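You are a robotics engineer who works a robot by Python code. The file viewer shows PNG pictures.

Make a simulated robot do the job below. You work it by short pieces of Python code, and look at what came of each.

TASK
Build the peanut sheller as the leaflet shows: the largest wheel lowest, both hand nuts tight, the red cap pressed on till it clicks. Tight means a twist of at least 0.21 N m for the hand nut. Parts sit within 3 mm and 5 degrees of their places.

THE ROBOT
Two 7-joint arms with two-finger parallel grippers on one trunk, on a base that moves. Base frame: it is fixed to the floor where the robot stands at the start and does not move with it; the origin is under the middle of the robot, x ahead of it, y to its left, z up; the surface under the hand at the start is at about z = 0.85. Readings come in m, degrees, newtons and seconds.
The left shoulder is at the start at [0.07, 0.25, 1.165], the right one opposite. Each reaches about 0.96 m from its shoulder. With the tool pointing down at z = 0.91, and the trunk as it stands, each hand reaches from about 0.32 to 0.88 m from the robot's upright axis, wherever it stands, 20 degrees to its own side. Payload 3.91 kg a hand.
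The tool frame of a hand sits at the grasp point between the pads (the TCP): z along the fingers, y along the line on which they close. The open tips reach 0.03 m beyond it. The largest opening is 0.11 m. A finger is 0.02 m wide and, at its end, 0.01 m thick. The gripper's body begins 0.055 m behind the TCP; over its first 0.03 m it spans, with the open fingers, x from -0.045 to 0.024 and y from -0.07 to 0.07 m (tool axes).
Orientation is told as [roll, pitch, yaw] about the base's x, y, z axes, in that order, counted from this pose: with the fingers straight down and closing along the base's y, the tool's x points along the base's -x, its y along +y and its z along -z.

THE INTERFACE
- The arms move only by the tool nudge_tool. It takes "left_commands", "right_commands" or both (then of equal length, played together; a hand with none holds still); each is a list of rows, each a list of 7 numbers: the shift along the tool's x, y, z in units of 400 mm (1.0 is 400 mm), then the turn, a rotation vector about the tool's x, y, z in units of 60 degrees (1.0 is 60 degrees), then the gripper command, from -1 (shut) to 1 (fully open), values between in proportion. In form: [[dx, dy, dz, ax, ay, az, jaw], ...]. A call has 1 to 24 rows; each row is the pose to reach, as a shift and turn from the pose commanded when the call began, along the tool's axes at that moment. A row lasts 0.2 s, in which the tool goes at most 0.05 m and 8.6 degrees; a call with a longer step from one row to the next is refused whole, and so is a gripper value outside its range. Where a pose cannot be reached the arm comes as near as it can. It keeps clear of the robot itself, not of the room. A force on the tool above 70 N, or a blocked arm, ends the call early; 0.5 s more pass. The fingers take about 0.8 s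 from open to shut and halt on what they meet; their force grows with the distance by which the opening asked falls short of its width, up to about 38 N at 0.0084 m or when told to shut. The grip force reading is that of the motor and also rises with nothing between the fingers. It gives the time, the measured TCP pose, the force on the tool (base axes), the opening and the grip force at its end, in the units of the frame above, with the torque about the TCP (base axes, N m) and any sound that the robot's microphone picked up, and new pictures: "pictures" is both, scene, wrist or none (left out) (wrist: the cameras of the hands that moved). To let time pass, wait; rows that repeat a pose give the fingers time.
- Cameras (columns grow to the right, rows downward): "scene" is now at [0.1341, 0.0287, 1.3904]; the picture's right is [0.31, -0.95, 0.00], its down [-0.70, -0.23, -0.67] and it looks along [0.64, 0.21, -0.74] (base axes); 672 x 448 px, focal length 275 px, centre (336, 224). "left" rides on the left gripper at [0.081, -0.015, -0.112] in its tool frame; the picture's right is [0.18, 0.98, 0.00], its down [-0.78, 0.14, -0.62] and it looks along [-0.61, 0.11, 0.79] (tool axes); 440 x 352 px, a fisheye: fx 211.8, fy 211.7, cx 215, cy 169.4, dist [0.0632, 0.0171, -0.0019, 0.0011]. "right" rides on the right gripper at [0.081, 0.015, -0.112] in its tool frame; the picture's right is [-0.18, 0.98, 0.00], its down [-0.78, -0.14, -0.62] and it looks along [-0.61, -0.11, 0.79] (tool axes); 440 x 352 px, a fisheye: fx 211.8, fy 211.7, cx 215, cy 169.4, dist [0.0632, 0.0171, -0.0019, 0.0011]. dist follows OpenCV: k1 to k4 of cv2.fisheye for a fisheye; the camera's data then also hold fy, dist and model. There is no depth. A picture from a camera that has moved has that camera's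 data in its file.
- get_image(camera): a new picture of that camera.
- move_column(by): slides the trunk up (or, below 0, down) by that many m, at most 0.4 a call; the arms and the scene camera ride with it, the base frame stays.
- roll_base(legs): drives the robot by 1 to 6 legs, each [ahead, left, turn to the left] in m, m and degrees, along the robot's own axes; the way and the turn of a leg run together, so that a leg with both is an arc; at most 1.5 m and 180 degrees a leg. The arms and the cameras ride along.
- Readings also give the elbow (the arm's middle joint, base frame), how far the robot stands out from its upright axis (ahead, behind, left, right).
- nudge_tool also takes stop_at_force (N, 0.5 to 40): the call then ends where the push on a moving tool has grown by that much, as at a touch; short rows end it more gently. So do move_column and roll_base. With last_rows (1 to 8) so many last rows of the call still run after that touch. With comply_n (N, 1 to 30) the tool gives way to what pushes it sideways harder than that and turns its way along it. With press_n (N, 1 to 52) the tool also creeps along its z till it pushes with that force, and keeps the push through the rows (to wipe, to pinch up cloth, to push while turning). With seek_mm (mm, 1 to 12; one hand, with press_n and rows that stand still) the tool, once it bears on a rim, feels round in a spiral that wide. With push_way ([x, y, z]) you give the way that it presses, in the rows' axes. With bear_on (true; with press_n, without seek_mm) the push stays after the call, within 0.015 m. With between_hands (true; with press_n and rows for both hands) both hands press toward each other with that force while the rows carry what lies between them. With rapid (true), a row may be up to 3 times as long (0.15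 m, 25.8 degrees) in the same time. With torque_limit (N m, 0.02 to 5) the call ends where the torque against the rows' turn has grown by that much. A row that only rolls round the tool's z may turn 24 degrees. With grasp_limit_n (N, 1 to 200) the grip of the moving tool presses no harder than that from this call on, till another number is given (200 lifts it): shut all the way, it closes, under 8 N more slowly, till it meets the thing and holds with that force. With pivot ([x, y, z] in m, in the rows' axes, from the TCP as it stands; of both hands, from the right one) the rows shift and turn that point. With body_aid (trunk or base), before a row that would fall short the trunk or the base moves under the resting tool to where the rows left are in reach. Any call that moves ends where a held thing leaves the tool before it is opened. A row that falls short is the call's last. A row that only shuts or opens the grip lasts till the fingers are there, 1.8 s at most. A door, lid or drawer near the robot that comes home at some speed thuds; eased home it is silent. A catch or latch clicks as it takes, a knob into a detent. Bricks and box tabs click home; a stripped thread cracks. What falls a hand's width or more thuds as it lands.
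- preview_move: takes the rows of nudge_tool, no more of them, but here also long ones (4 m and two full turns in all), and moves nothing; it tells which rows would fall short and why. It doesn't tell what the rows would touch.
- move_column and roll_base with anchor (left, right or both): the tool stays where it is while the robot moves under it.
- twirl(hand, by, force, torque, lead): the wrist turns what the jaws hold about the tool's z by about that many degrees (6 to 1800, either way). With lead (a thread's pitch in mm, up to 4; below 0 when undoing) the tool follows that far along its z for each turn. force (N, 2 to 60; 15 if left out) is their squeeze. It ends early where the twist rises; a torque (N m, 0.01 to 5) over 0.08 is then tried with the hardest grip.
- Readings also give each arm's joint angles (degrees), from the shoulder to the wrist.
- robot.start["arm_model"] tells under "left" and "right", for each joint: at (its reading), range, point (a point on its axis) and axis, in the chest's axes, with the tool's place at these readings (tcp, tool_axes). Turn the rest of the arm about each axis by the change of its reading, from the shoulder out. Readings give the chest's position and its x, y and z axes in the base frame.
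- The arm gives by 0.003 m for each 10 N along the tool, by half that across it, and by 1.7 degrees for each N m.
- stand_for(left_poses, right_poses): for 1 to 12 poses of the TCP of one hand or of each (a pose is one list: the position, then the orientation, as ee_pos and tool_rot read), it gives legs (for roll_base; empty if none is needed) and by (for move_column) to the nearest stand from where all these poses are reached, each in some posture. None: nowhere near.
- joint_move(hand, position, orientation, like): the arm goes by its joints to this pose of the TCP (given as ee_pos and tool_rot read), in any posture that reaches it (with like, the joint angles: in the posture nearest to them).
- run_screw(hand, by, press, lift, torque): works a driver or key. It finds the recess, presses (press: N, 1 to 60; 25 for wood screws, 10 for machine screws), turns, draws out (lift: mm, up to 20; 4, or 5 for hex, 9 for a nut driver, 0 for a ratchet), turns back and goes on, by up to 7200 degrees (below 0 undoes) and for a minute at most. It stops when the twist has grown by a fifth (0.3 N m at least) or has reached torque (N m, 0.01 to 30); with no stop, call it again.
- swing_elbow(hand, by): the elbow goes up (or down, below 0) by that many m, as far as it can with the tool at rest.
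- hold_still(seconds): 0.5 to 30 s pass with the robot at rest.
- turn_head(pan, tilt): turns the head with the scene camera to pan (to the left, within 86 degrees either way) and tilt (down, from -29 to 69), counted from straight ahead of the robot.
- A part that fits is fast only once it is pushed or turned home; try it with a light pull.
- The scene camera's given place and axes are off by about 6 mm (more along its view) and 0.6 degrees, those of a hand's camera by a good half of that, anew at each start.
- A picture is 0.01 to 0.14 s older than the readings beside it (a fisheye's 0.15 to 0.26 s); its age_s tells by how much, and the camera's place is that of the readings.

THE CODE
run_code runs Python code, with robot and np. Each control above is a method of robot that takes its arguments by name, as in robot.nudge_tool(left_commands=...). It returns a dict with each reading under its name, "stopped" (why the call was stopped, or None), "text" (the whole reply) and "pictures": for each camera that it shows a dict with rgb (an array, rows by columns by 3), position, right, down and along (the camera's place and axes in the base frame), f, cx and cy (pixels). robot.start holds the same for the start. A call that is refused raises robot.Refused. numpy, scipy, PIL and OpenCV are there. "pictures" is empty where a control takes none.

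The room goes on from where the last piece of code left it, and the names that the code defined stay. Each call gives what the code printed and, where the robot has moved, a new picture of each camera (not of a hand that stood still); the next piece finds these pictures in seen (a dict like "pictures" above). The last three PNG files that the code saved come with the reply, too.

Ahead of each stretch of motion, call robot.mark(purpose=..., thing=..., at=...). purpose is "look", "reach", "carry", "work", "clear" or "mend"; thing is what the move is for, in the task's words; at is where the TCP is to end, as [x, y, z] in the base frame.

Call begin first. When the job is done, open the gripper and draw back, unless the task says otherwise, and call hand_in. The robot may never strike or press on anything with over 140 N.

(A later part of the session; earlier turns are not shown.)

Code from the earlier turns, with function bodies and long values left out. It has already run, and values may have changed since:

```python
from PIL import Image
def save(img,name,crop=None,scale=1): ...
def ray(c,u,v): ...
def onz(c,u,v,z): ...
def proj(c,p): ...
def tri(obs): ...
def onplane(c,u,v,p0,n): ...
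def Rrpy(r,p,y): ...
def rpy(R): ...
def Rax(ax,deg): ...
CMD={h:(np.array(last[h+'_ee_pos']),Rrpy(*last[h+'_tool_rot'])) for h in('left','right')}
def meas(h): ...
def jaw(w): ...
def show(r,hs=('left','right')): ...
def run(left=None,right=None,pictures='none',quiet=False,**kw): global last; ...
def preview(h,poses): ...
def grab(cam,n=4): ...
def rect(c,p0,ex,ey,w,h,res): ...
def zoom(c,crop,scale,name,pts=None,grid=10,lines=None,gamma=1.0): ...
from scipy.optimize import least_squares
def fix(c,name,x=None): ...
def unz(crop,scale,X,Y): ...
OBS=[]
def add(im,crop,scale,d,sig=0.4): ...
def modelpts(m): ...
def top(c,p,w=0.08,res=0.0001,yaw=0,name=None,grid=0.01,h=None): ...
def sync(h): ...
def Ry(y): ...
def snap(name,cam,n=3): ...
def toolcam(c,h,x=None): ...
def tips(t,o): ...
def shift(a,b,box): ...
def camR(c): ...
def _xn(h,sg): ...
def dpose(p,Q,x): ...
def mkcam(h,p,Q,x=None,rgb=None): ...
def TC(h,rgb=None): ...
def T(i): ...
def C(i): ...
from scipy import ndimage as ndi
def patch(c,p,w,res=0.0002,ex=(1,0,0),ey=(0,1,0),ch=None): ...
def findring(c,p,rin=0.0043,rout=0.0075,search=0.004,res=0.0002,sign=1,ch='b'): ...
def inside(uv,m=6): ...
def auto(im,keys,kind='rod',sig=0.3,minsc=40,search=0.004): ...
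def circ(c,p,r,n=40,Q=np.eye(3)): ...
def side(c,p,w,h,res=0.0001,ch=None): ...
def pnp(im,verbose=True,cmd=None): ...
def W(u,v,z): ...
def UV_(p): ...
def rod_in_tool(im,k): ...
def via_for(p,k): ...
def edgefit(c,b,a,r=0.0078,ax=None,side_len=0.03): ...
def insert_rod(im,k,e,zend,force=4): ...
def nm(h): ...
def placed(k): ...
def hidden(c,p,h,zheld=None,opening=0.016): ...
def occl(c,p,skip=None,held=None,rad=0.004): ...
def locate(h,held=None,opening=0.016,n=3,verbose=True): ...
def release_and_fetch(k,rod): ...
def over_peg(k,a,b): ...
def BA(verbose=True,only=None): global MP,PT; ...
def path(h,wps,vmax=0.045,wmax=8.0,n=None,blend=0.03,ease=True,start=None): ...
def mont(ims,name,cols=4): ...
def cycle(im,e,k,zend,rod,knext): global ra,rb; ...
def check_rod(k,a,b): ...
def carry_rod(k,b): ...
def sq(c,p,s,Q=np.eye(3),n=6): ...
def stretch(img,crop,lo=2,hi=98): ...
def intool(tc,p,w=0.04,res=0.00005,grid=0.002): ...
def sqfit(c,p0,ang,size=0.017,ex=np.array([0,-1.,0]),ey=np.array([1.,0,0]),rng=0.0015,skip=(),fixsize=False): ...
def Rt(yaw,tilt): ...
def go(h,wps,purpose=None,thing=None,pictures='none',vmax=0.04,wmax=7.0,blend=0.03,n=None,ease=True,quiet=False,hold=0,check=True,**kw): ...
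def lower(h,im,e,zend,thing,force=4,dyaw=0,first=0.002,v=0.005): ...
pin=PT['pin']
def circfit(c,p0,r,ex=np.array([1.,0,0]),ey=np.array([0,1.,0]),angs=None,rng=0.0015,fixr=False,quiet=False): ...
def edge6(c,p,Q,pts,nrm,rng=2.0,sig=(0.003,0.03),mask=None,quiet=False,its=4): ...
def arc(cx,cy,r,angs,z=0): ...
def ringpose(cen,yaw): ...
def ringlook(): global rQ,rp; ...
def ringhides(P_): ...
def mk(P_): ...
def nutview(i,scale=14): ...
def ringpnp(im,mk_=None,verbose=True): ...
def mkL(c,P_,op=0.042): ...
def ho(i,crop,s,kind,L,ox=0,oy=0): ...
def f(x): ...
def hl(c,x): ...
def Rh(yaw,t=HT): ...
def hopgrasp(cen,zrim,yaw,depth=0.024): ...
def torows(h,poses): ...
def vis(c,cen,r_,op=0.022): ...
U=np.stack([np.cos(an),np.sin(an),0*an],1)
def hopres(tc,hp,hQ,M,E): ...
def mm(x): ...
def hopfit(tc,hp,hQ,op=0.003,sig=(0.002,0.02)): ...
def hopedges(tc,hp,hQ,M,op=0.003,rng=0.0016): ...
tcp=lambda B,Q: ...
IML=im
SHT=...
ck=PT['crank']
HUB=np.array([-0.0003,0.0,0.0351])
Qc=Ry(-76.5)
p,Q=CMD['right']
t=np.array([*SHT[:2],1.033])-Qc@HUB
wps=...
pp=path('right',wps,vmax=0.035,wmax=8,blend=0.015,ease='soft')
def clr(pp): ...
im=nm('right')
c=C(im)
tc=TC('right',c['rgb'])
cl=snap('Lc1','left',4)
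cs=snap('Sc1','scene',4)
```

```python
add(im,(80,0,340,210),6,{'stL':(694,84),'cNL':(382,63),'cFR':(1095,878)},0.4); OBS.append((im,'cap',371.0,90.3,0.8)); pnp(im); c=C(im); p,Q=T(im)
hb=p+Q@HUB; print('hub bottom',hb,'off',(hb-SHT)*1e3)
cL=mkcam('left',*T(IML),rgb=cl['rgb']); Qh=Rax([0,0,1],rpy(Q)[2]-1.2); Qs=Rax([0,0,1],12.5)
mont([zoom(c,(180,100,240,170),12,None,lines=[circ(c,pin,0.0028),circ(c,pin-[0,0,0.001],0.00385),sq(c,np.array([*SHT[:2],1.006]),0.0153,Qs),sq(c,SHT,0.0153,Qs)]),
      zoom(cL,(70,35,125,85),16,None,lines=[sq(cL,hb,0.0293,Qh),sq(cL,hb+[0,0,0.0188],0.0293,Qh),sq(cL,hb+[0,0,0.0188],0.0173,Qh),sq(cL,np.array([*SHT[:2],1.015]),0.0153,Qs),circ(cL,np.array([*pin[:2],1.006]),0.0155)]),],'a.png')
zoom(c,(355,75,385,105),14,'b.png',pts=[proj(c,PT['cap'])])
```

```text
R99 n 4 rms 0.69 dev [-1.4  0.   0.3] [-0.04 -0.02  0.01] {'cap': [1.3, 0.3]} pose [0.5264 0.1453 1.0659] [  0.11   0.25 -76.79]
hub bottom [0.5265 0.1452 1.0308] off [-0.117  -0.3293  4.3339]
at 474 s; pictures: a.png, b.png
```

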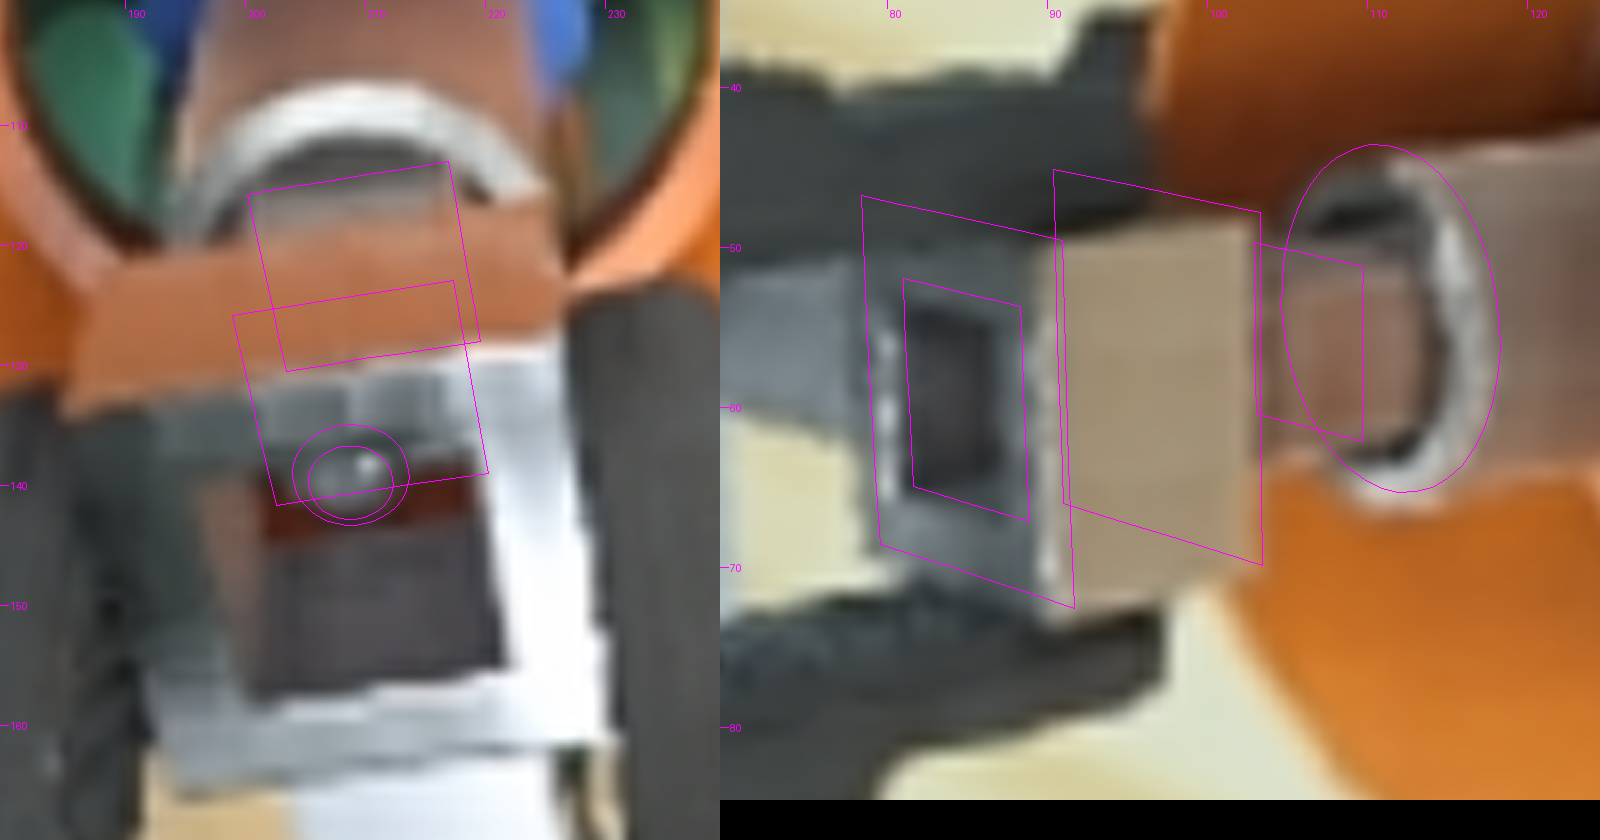

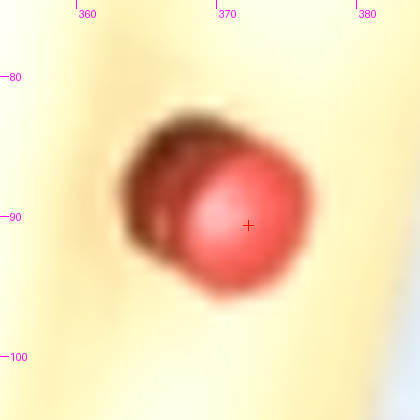

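```python
r=lower('right',im,[0.0,-0.0007,0],1.037,'crank',force=6,v=0.004,first=0.0015)
im=nm('right'); snap(im,'right',4); c=C(im); tc=TC('right',c['rgb']); print(im,T(im))
zoom(c,(110,0,310,210),6,'a.png',pts=[proj(c,PT[k]) for k in ('stL','stR','cFR','cFL','cNL','cNR','pin')],gamma=0.8)
cl=snap('Lc2','left',4); cs=snap('Sc2','scene',4)
mont([zoom(cl,(50,20,130,100),10,None),zoom(cs,(315,170,395,230),12,None)],'b.png')
```

```text
t 476.5 stopped: stopped in row 9 (right hand): the force on the tool changed by as much as was asked; the commanded pose now lies on the row's line, as far along as the tool got | sound: None
  right pos [0.5269, 0.1446, 1.043] rot [0.0, 0.2, -76.8] F [-1.1, -0.9, 0.0] T [-0.04, 0.07, 0.02] open 0.0292 grip 37.8 q [96.2, -1.1, -86.6, 82.9, -84.4, 93.7, -18.9]
R100 (array([0.5269, 0.1446, 1.043 ]), array([[-0.2283,  0.9736, -0.0008],
       [ 0.9736,  0.2284,  0.0034],
       [ 0.0035,  0.    , -1.    ]]))
at 476 s; pictures: scene, right, a.png, b.png
```

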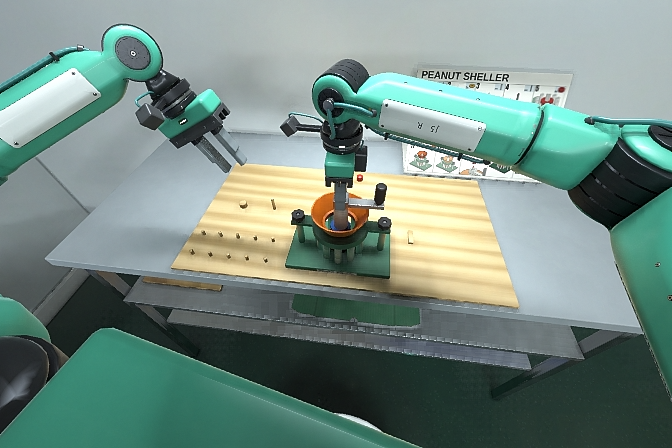

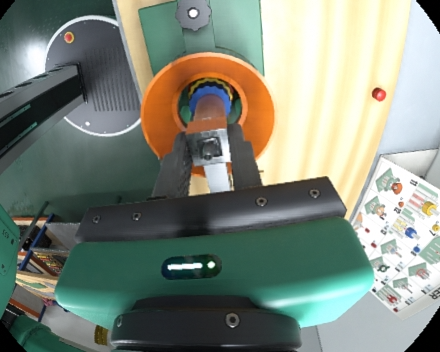

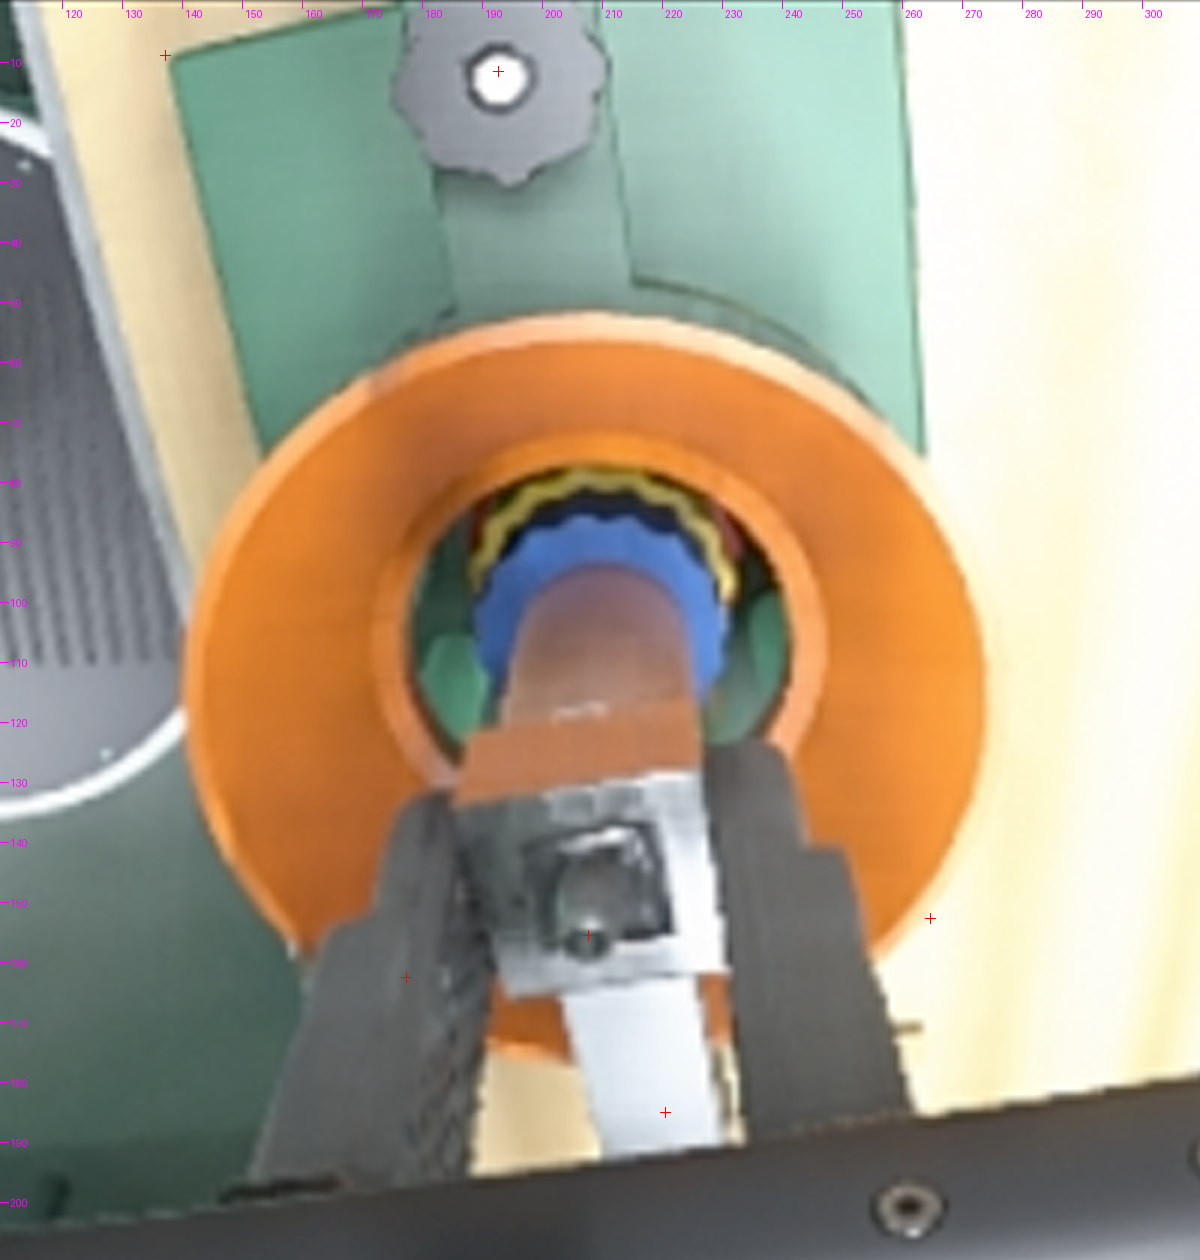

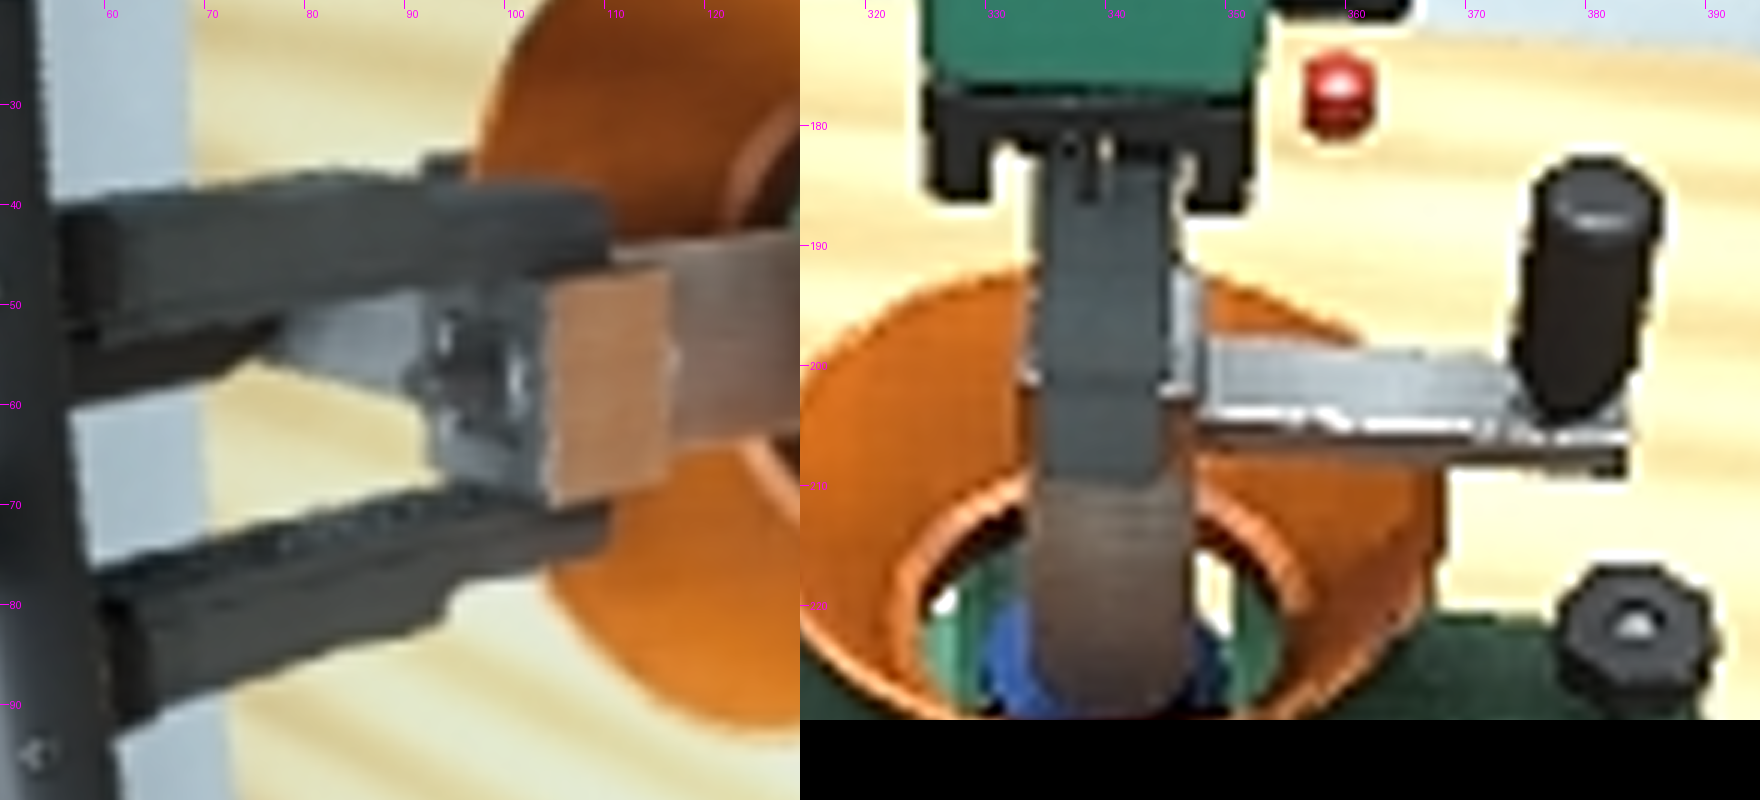

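```python
add(im,(110,0,310,210),6,{'stL':(499,78),'cNL':(170,60),'pin':(587,940)},0.4); pnp(im); CMD['right']=T(im); p,Q=CMD['right']; print('hub bottom',p+Q@HUB); IMC_=im
robot.mark(purpose='clear',thing='crank',at=[0.52,-0.22,1.12])
r=run(right=[(p,Q,jaw(0.044))]*2)
r=go('right',[(p+[0,0,0.08],None,jaw(0.05)),(np.array([0.53,-0.05,1.135]),Ry(-68),jaw(0.06)),(np.array([0.52,-0.22,1.12]),Ry(-55),jaw(0.07))],'clear','crank',vmax=0.04,blend=0.025,ease='soft')
cl=snap('Lc3','left',4); cs=snap('Sc3','scene',4)
mont([zoom(cl,(50,10,150,100),9,None),zoom(cs,(305,170,395,245),11,None)],'b.png')
cR=C(IMC_); 
zoom(cR,(365,80,395,110),14,'a.png',pts=[proj(cR,PT['cap'])])
```

```text
R100 n 3 rms 0.32 dev [-0.   0.9  0.7] [ 0.01  0.03 -0.01] {} pose [0.5269 0.1455 1.0437] [ -0.03   0.22 -76.81]
hub bottom [0.5269 0.1453 1.0086]
t 477.2 stopped: None | sound: None
  right pos [0.5274, 0.1445, 1.043] rot [-0.1, 0.1, -76.6] F [-0.4, -0.6, 0.2] T [0.01, 0.02, 0.0] open 0.0441 grip 0.0 q [96.2, -1.1, -86.6, 82.9, -84.3, 93.8, -19.0]
t 480.4 stopped: None | sound: None
  right pos [0.5214, -0.2202, 1.1211] rot [0.0, -0.4, -55.0] F [0.7, 0.3, 0.5] T [0.02, 0.0, -0.03] open 0.0701 grip 0.1 q [102.6, 48.3, -82.8, 110.5, -76.5, 102.5, -60.9]
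  err mm [ 1.4 -0.2  1.1] deg [-0.33 -0.23  0.  ]
at 480 s; pictures: scene, right, b.png, a.png
```

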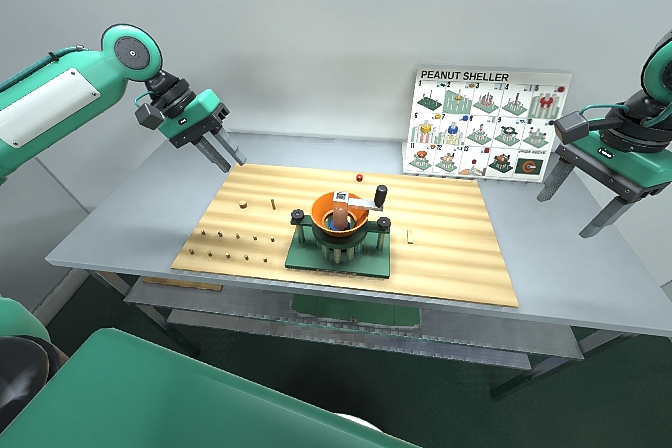

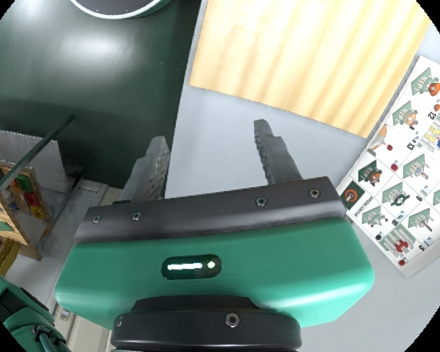

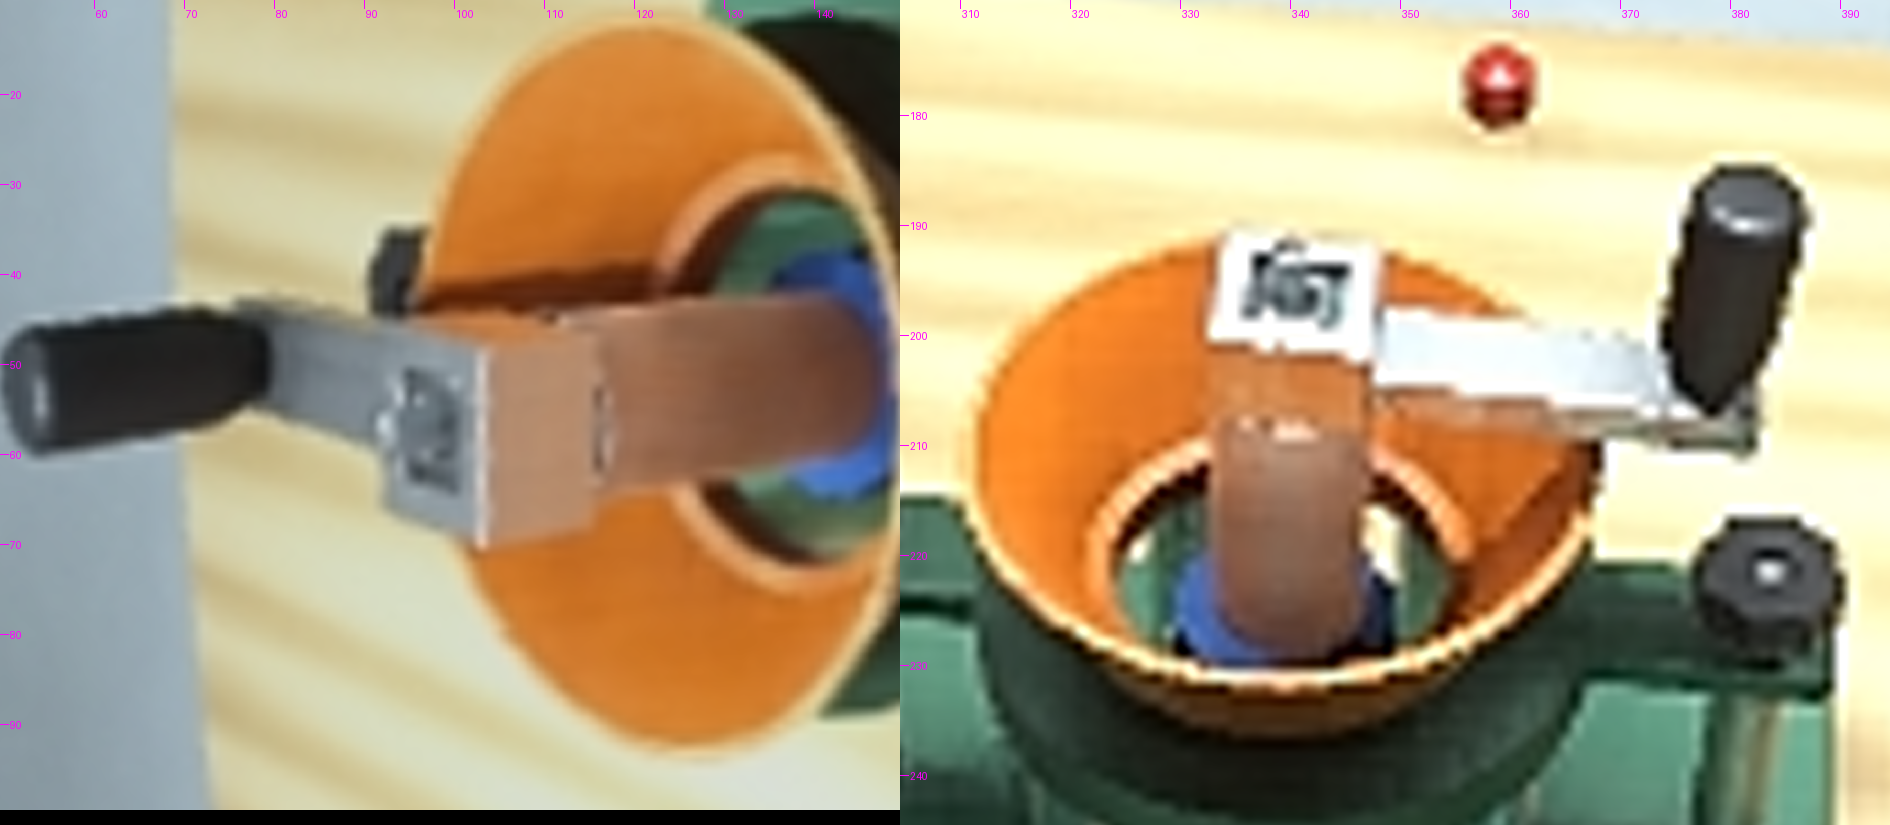

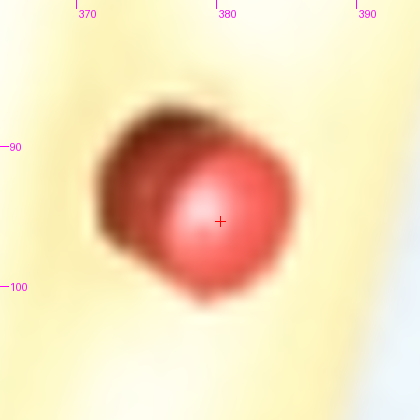

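```python
CMD['left']=T(IML); cp=PT['cap']
r=go('left',[(np.array([0.70,0.28,1.04]),Rh(5,10),jaw(0.032)),(np.array([cp[0]-0.005,cp[1]+0.006,0.965]),Ry(0),jaw(0.032)),(np.array([cp[0],cp[1],0.918]),Ry(0),jaw(0.032))],'reach','red cap',vmax=0.04,blend=0.035,ease='soft',hold=1)
print(r['left_elbow'])
im=nm('left'); snap(im,'left',5); c=C(im); print(im,T(im))
zoom(c,(190,105,250,160),16,'a.png',pts=[proj(c,cp)],lines=[circ(c,np.array([*cp[:2],0.8592]),0.0083),circ(c,np.array([*cp[:2],0.871]),0.0083)])
mont([zoom(C('L93'),(58,64,90,94),16,None,pts=[proj(C('L93'),cp)]),zoom(C('L87'),(30,232,62,262),16,None),zoom(C('L92'),(70,60,102,90),16,None)],'b.png')
```

```text
t 484.5 stopped: None | sound: None
  left pos [0.7991, 0.1673, 0.919] rot [0.2, -0.1, -0.2] F [0.3, -0.2, 0.5] T [-0.05, 0.0, 0.0] open 0.0313 grip 0.0 q [82.6, 14.0, -80.6, 43.4, 79.3, -89.8, 28.6]
  err mm [-0.4  0.4  1. ] deg [ 0.2 -0.1 -0.2]
[0.4619, 0.3278, 1.1169]
L101 (array([0.7991, 0.1673, 0.919 ]), array([[-1.    ,  0.0035,  0.0018],
       [ 0.0035,  1.    ,  0.0035],
       [-0.0017,  0.0035, -1.    ]]))
at 484 s; pictures: scene, left, a.png, b.png
```

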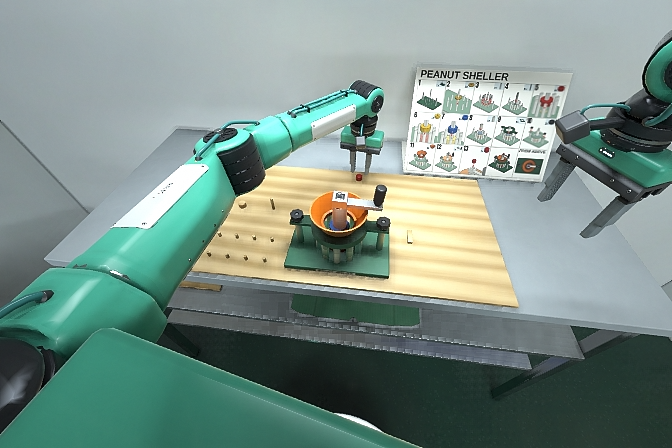

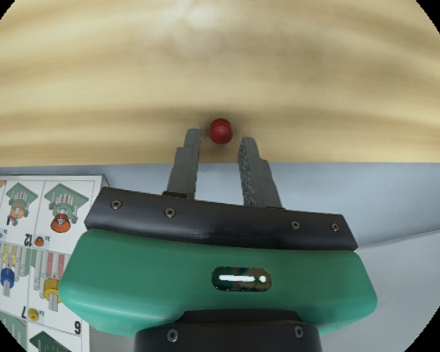

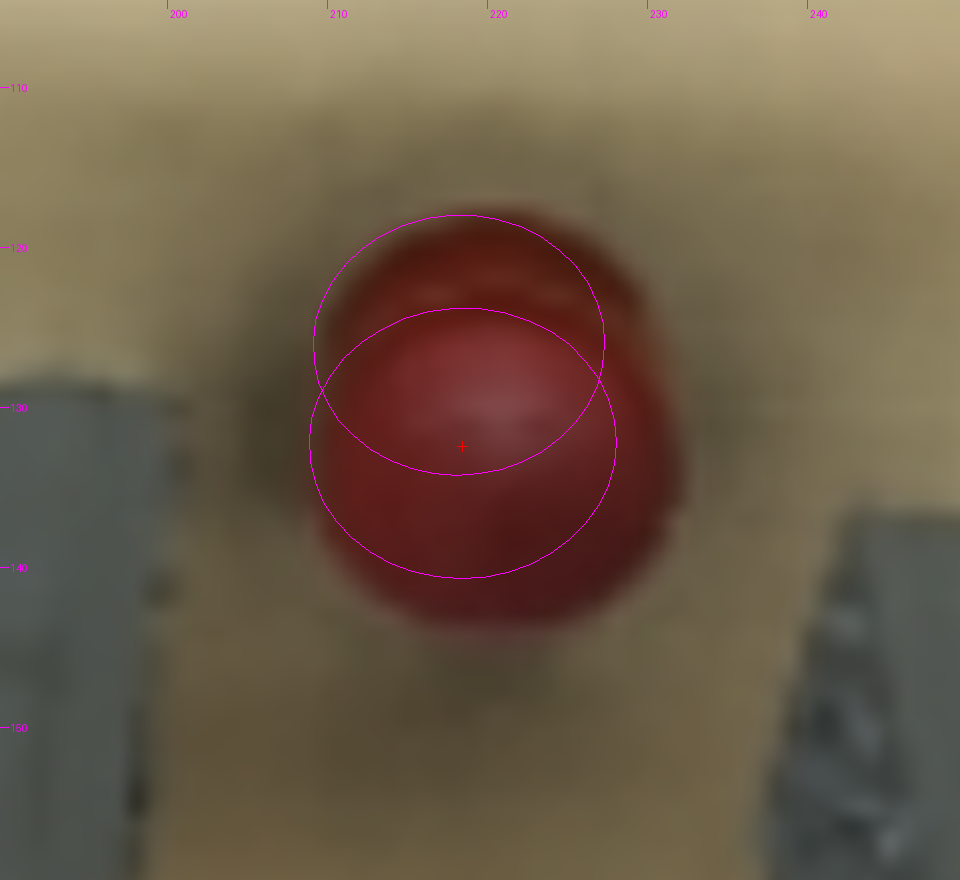

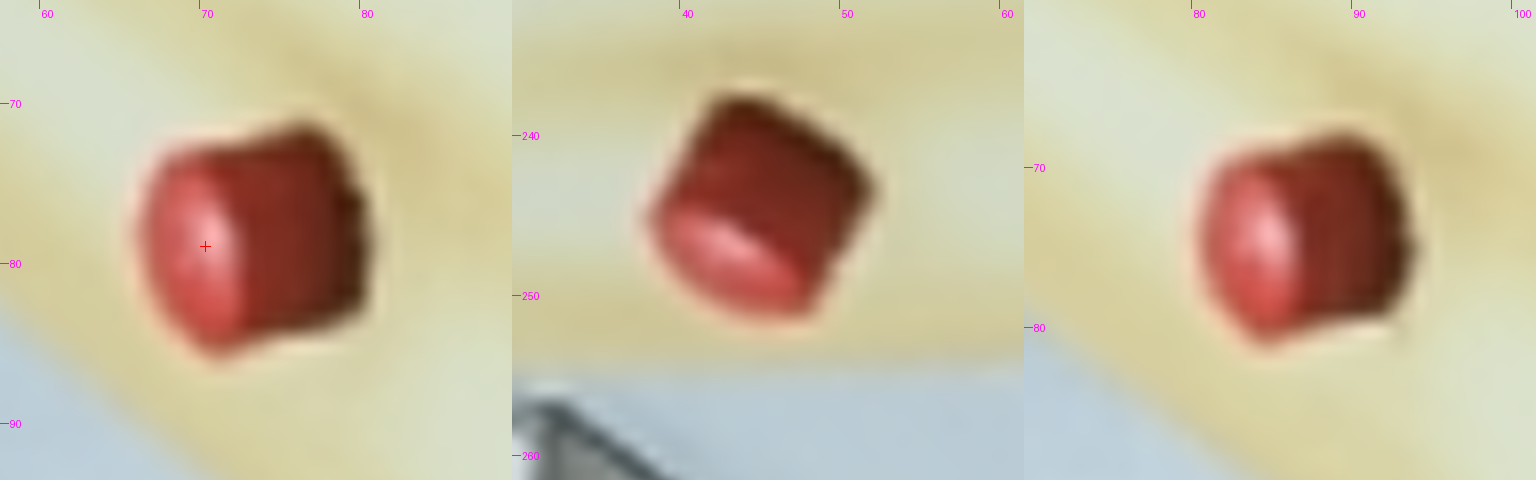

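```python
from scipy.spatial import ConvexHull
def capsil(c,guess,R=16):
    """sub-pixel outline of the red cap round a pixel"""
    a=ndi.gaussian_filter(c['rgb'].astype(np.float32),(0.4,0.4,0)); G=a[...,1]; out=[]
    for t in np.radians(np.arange(0,360,10)):
        ds=np.arange(R*0.45,R*1.15,0.05); uv=np.array(guess)+ds[:,None]*[np.cos(t),np.sin(t)]; pr=ndi.map_coordinates(G,uv.T[::-1],order=3); gr=np.gradient(ndi.gaussian_filter1d(pr,6,mode='nearest')); out.append(uv[gr.argmax()])
    return np.array(out)
def capmodel(B,Q,R,H,D):
    pts=[B+Q@(u*r_+[0,0,z]) for r_,z in ((R,0),(R,H),(R*0.7,H+D*0.52),(R*0.35,H+D*0.88)) for u in U]; return np.array(pts)
def silres(c,P_,S):
    h=ConvexHull(proj(c,P_)); return (S@h.equations[:,:2].T+h.equations[:,2]).max(1)
SS={'L101':capsil(c,(220.6,131),14),'L93':capsil(C('L93'),(73.5,78.7),8),'L87':capsil(C('L87'),(45.2,244.6),8),'L92':capsil(C('L92'),(87.3,74.7),7.5),IMC_:capsil(cR,(378.5,94),8)}
CS={k:C(k) for k in SS}
def f(x):
    out=[]
    for j,k in enumerate(SS):
        B=np.array([x[3+2*j],x[4+2*j],0.8592]); out.append(silres(CS[k],capmodel(B,np.eye(3),*x[:3]),SS[k]))
    return np.concatenate(out)
s=least_squares(f,[0.0098,0.012,0.003]+[*cp[:2]]*5,loss='soft_l1',f_scale=0.3,x_scale=0.001); print(np.round(s.x*1e3,2),np.sqrt(np.mean(s.fun**2))); CX=s.x
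def outl(c,P_):
    uv=proj(c,P_); h=ConvexHull(uv); return uv[list(h.vertices)+[h.vertices[0]]]
mont([zoom(CS[k],(SS[k][:,0].mean()-18,SS[k][:,1].mean()-18,SS[k][:,0].mean()+18,SS[k][:,1].mean()+18),14,None,pts=SS[k],lines=[outl(CS[k],capmodel(np.array([CX[3+2*j],CX[4+2*j],0.8592]),np.eye(3),*CX[:3]))]) for j,k in enumerate(SS)],'a.png',3)
```

```text
[  9.57  13.73   3.96 800.26 168.81 799.38 168.05 798.82 172.03 799.84 167.74 799.14 167.4 ] 0.1553041903490309
at 484 s; pictures: a.png
```

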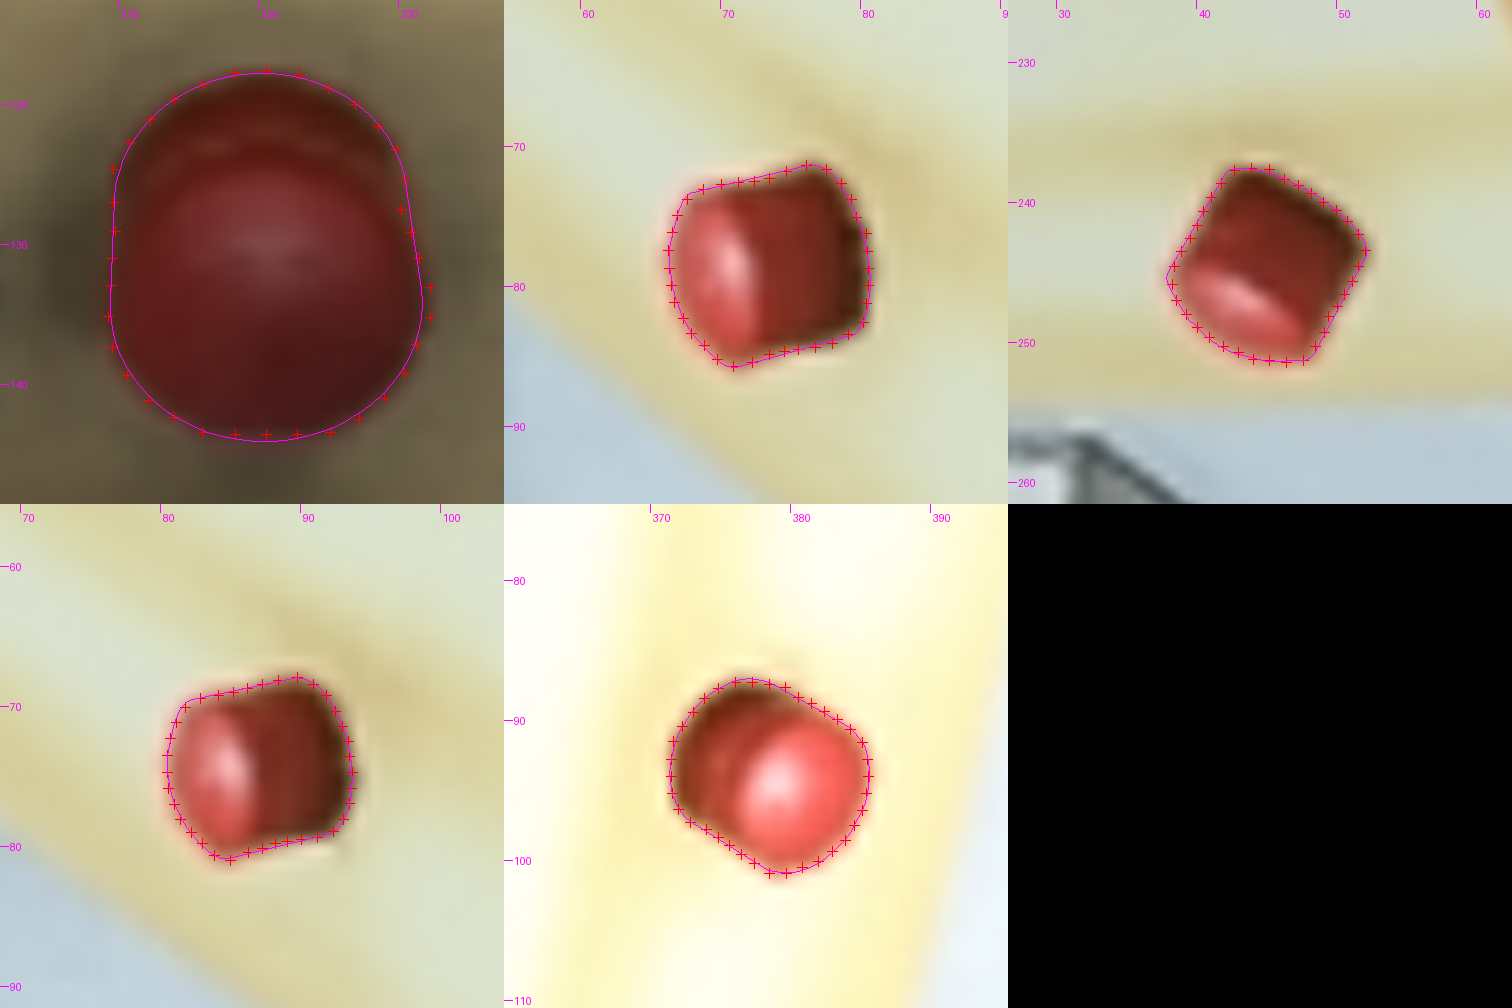

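```python
CMD['left']=T(im)
r=go('left',[(np.array([0.8001,0.1685,0.8922]),Ry(0),jaw(0.028))],'reach','red cap',vmax=0.018,ease='soft')
p,Q=CMD['left']
r=run(left=[(p,Q,-1.0)],grasp_limit_n=200)
im=nm('left'); snap(im,'left',5); c=C(im); tc=TC('left',c['rgb'])
zoom(c,(190,120,250,175),16,'a.png',lines=[outl(tc,capmodel(np.array([0,0,0.033]),np.diag([1,-1,-1.]),*CX[:3]))],gamma=0.7)
```

```text
t 486.0 stopped: None | sound: None
  left pos [0.8026, 0.1684, 0.8906] rot [-0.2, 0.1, 0.2] F [-0.5, 0.2, -0.2] T [0.0, 0.02, -0.01] open 0.0279 grip 0.0 q [81.2, 13.2, -82.3, 40.9, 80.2, -87.0, 27.6]
  err mm [ 2.5 -0.1 -1.6] deg [-0.2  0.1  0.2]
t 486.6 stopped: None | sound: None
  left pos [0.8011, 0.168, 0.8915] rot [-0.2, 0.2, 0.1] F [-0.2, -1.4, -0.2] T [-0.02, 0.0, -0.02] open 0.0187 grip 38.5 q [81.2, 13.2, -82.3, 41.1, 80.2, -87.1, 27.7]
at 487 s; pictures: scene, left, a.png
```

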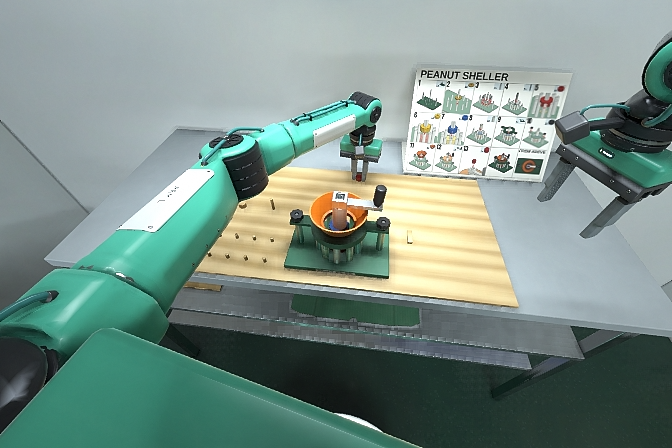

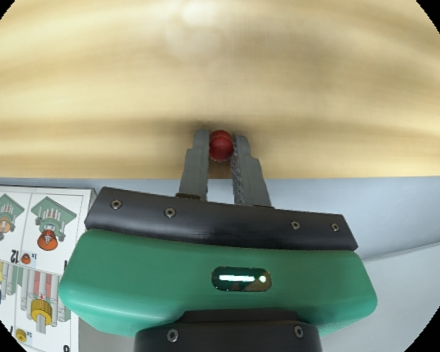

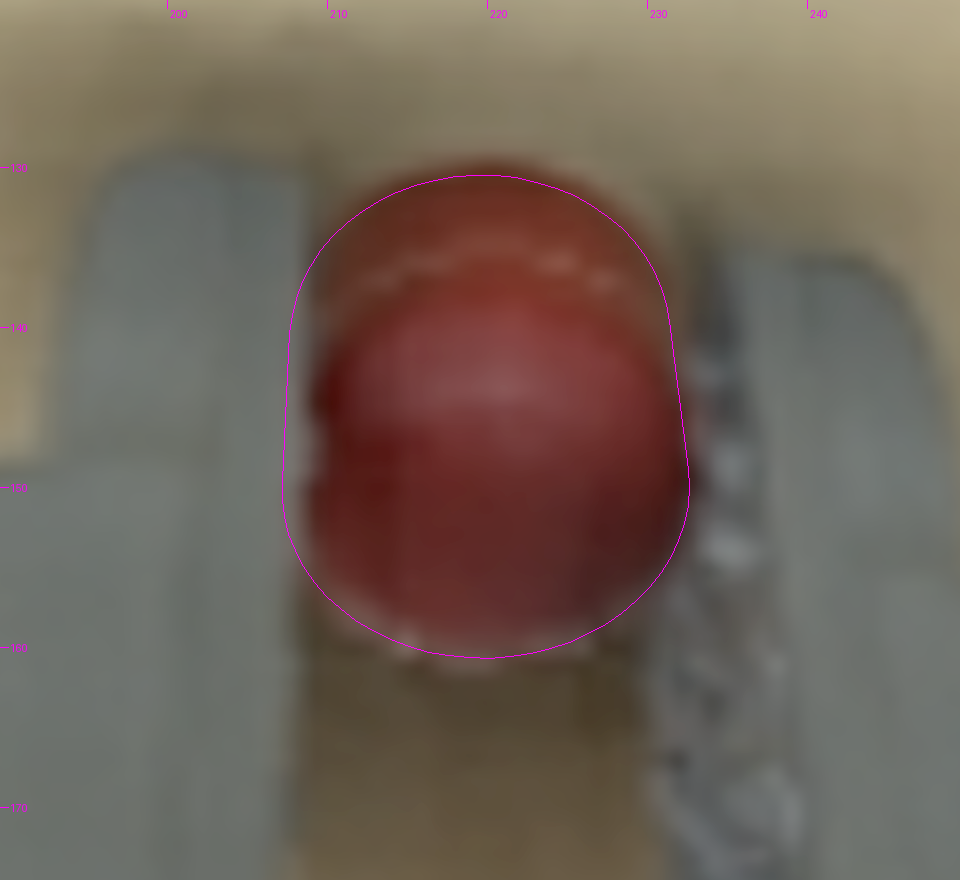

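```python
CAP=np.array([0.0011,0.0001,0.0326]); Qc=Ry(5); p,Q=CMD['left']; IMCAP0=im
t=np.array([*pin[:2],1.047])-Qc@CAP; print(t)
wps=[(p+[-0.004,0,0.05],None,None),(np.array([0.66,0.157,1.075]),Ry(3),None),(np.array([t[0]+0.012,t[1],1.102]),Qc,None),(t,Qc,None)]
r=go('left',wps,'carry','red cap',vmax=0.035,blend=0.025,ease='soft',hold=1)
print(r['left_elbow'])
im=nm('left'); snap(im,'left',5); c=C(im); tc=TC('left',c['rgb']); print(im,T(im))
zoom(c,(90,20,350,200),6,'a.png',pts=[proj(c,PT[k]) for k in ('stL','stR','cFR','cFL','cNL','cNR','pin')],gamma=0.8)
cs=snap('Sk1','scene',4)
mont([zoom(c,(190,100,250,170),12,None,lines=[outl(tc,capmodel(CAP,np.diag([1,-1,-1.]),*CX[:3]))],gamma=0.7),zoom(cs,(315,160,375,215),14,None)],'b.png')
```

```text
[0.5271 0.1451 1.0796]
t 489.9 stopped: None | sound: None
  left pos [0.5257, 0.1423, 1.081] rot [-0.1, 0.2, 5.3] F [0.3, -0.6, -0.8] T [-0.01, 0.05, 0.02] open 0.0187 grip 37.7 q [96.3, 38.6, -81.3, 109.6, 99.0, -100.0, 77.5]
  err mm [-1.4 -2.8  1.4] deg [-0.12  0.19  0.3 ]
[0.3915, 0.4813, 1.2066]
L103 (array([0.5257, 0.1423, 1.081 ]), array([[-0.9957, -0.0924, -0.0033],
       [-0.0924,  0.9957, -0.0021],
       [ 0.0035, -0.0017, -1.    ]]))
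at 490 s; pictures: scene, left, a.png, b.png
```

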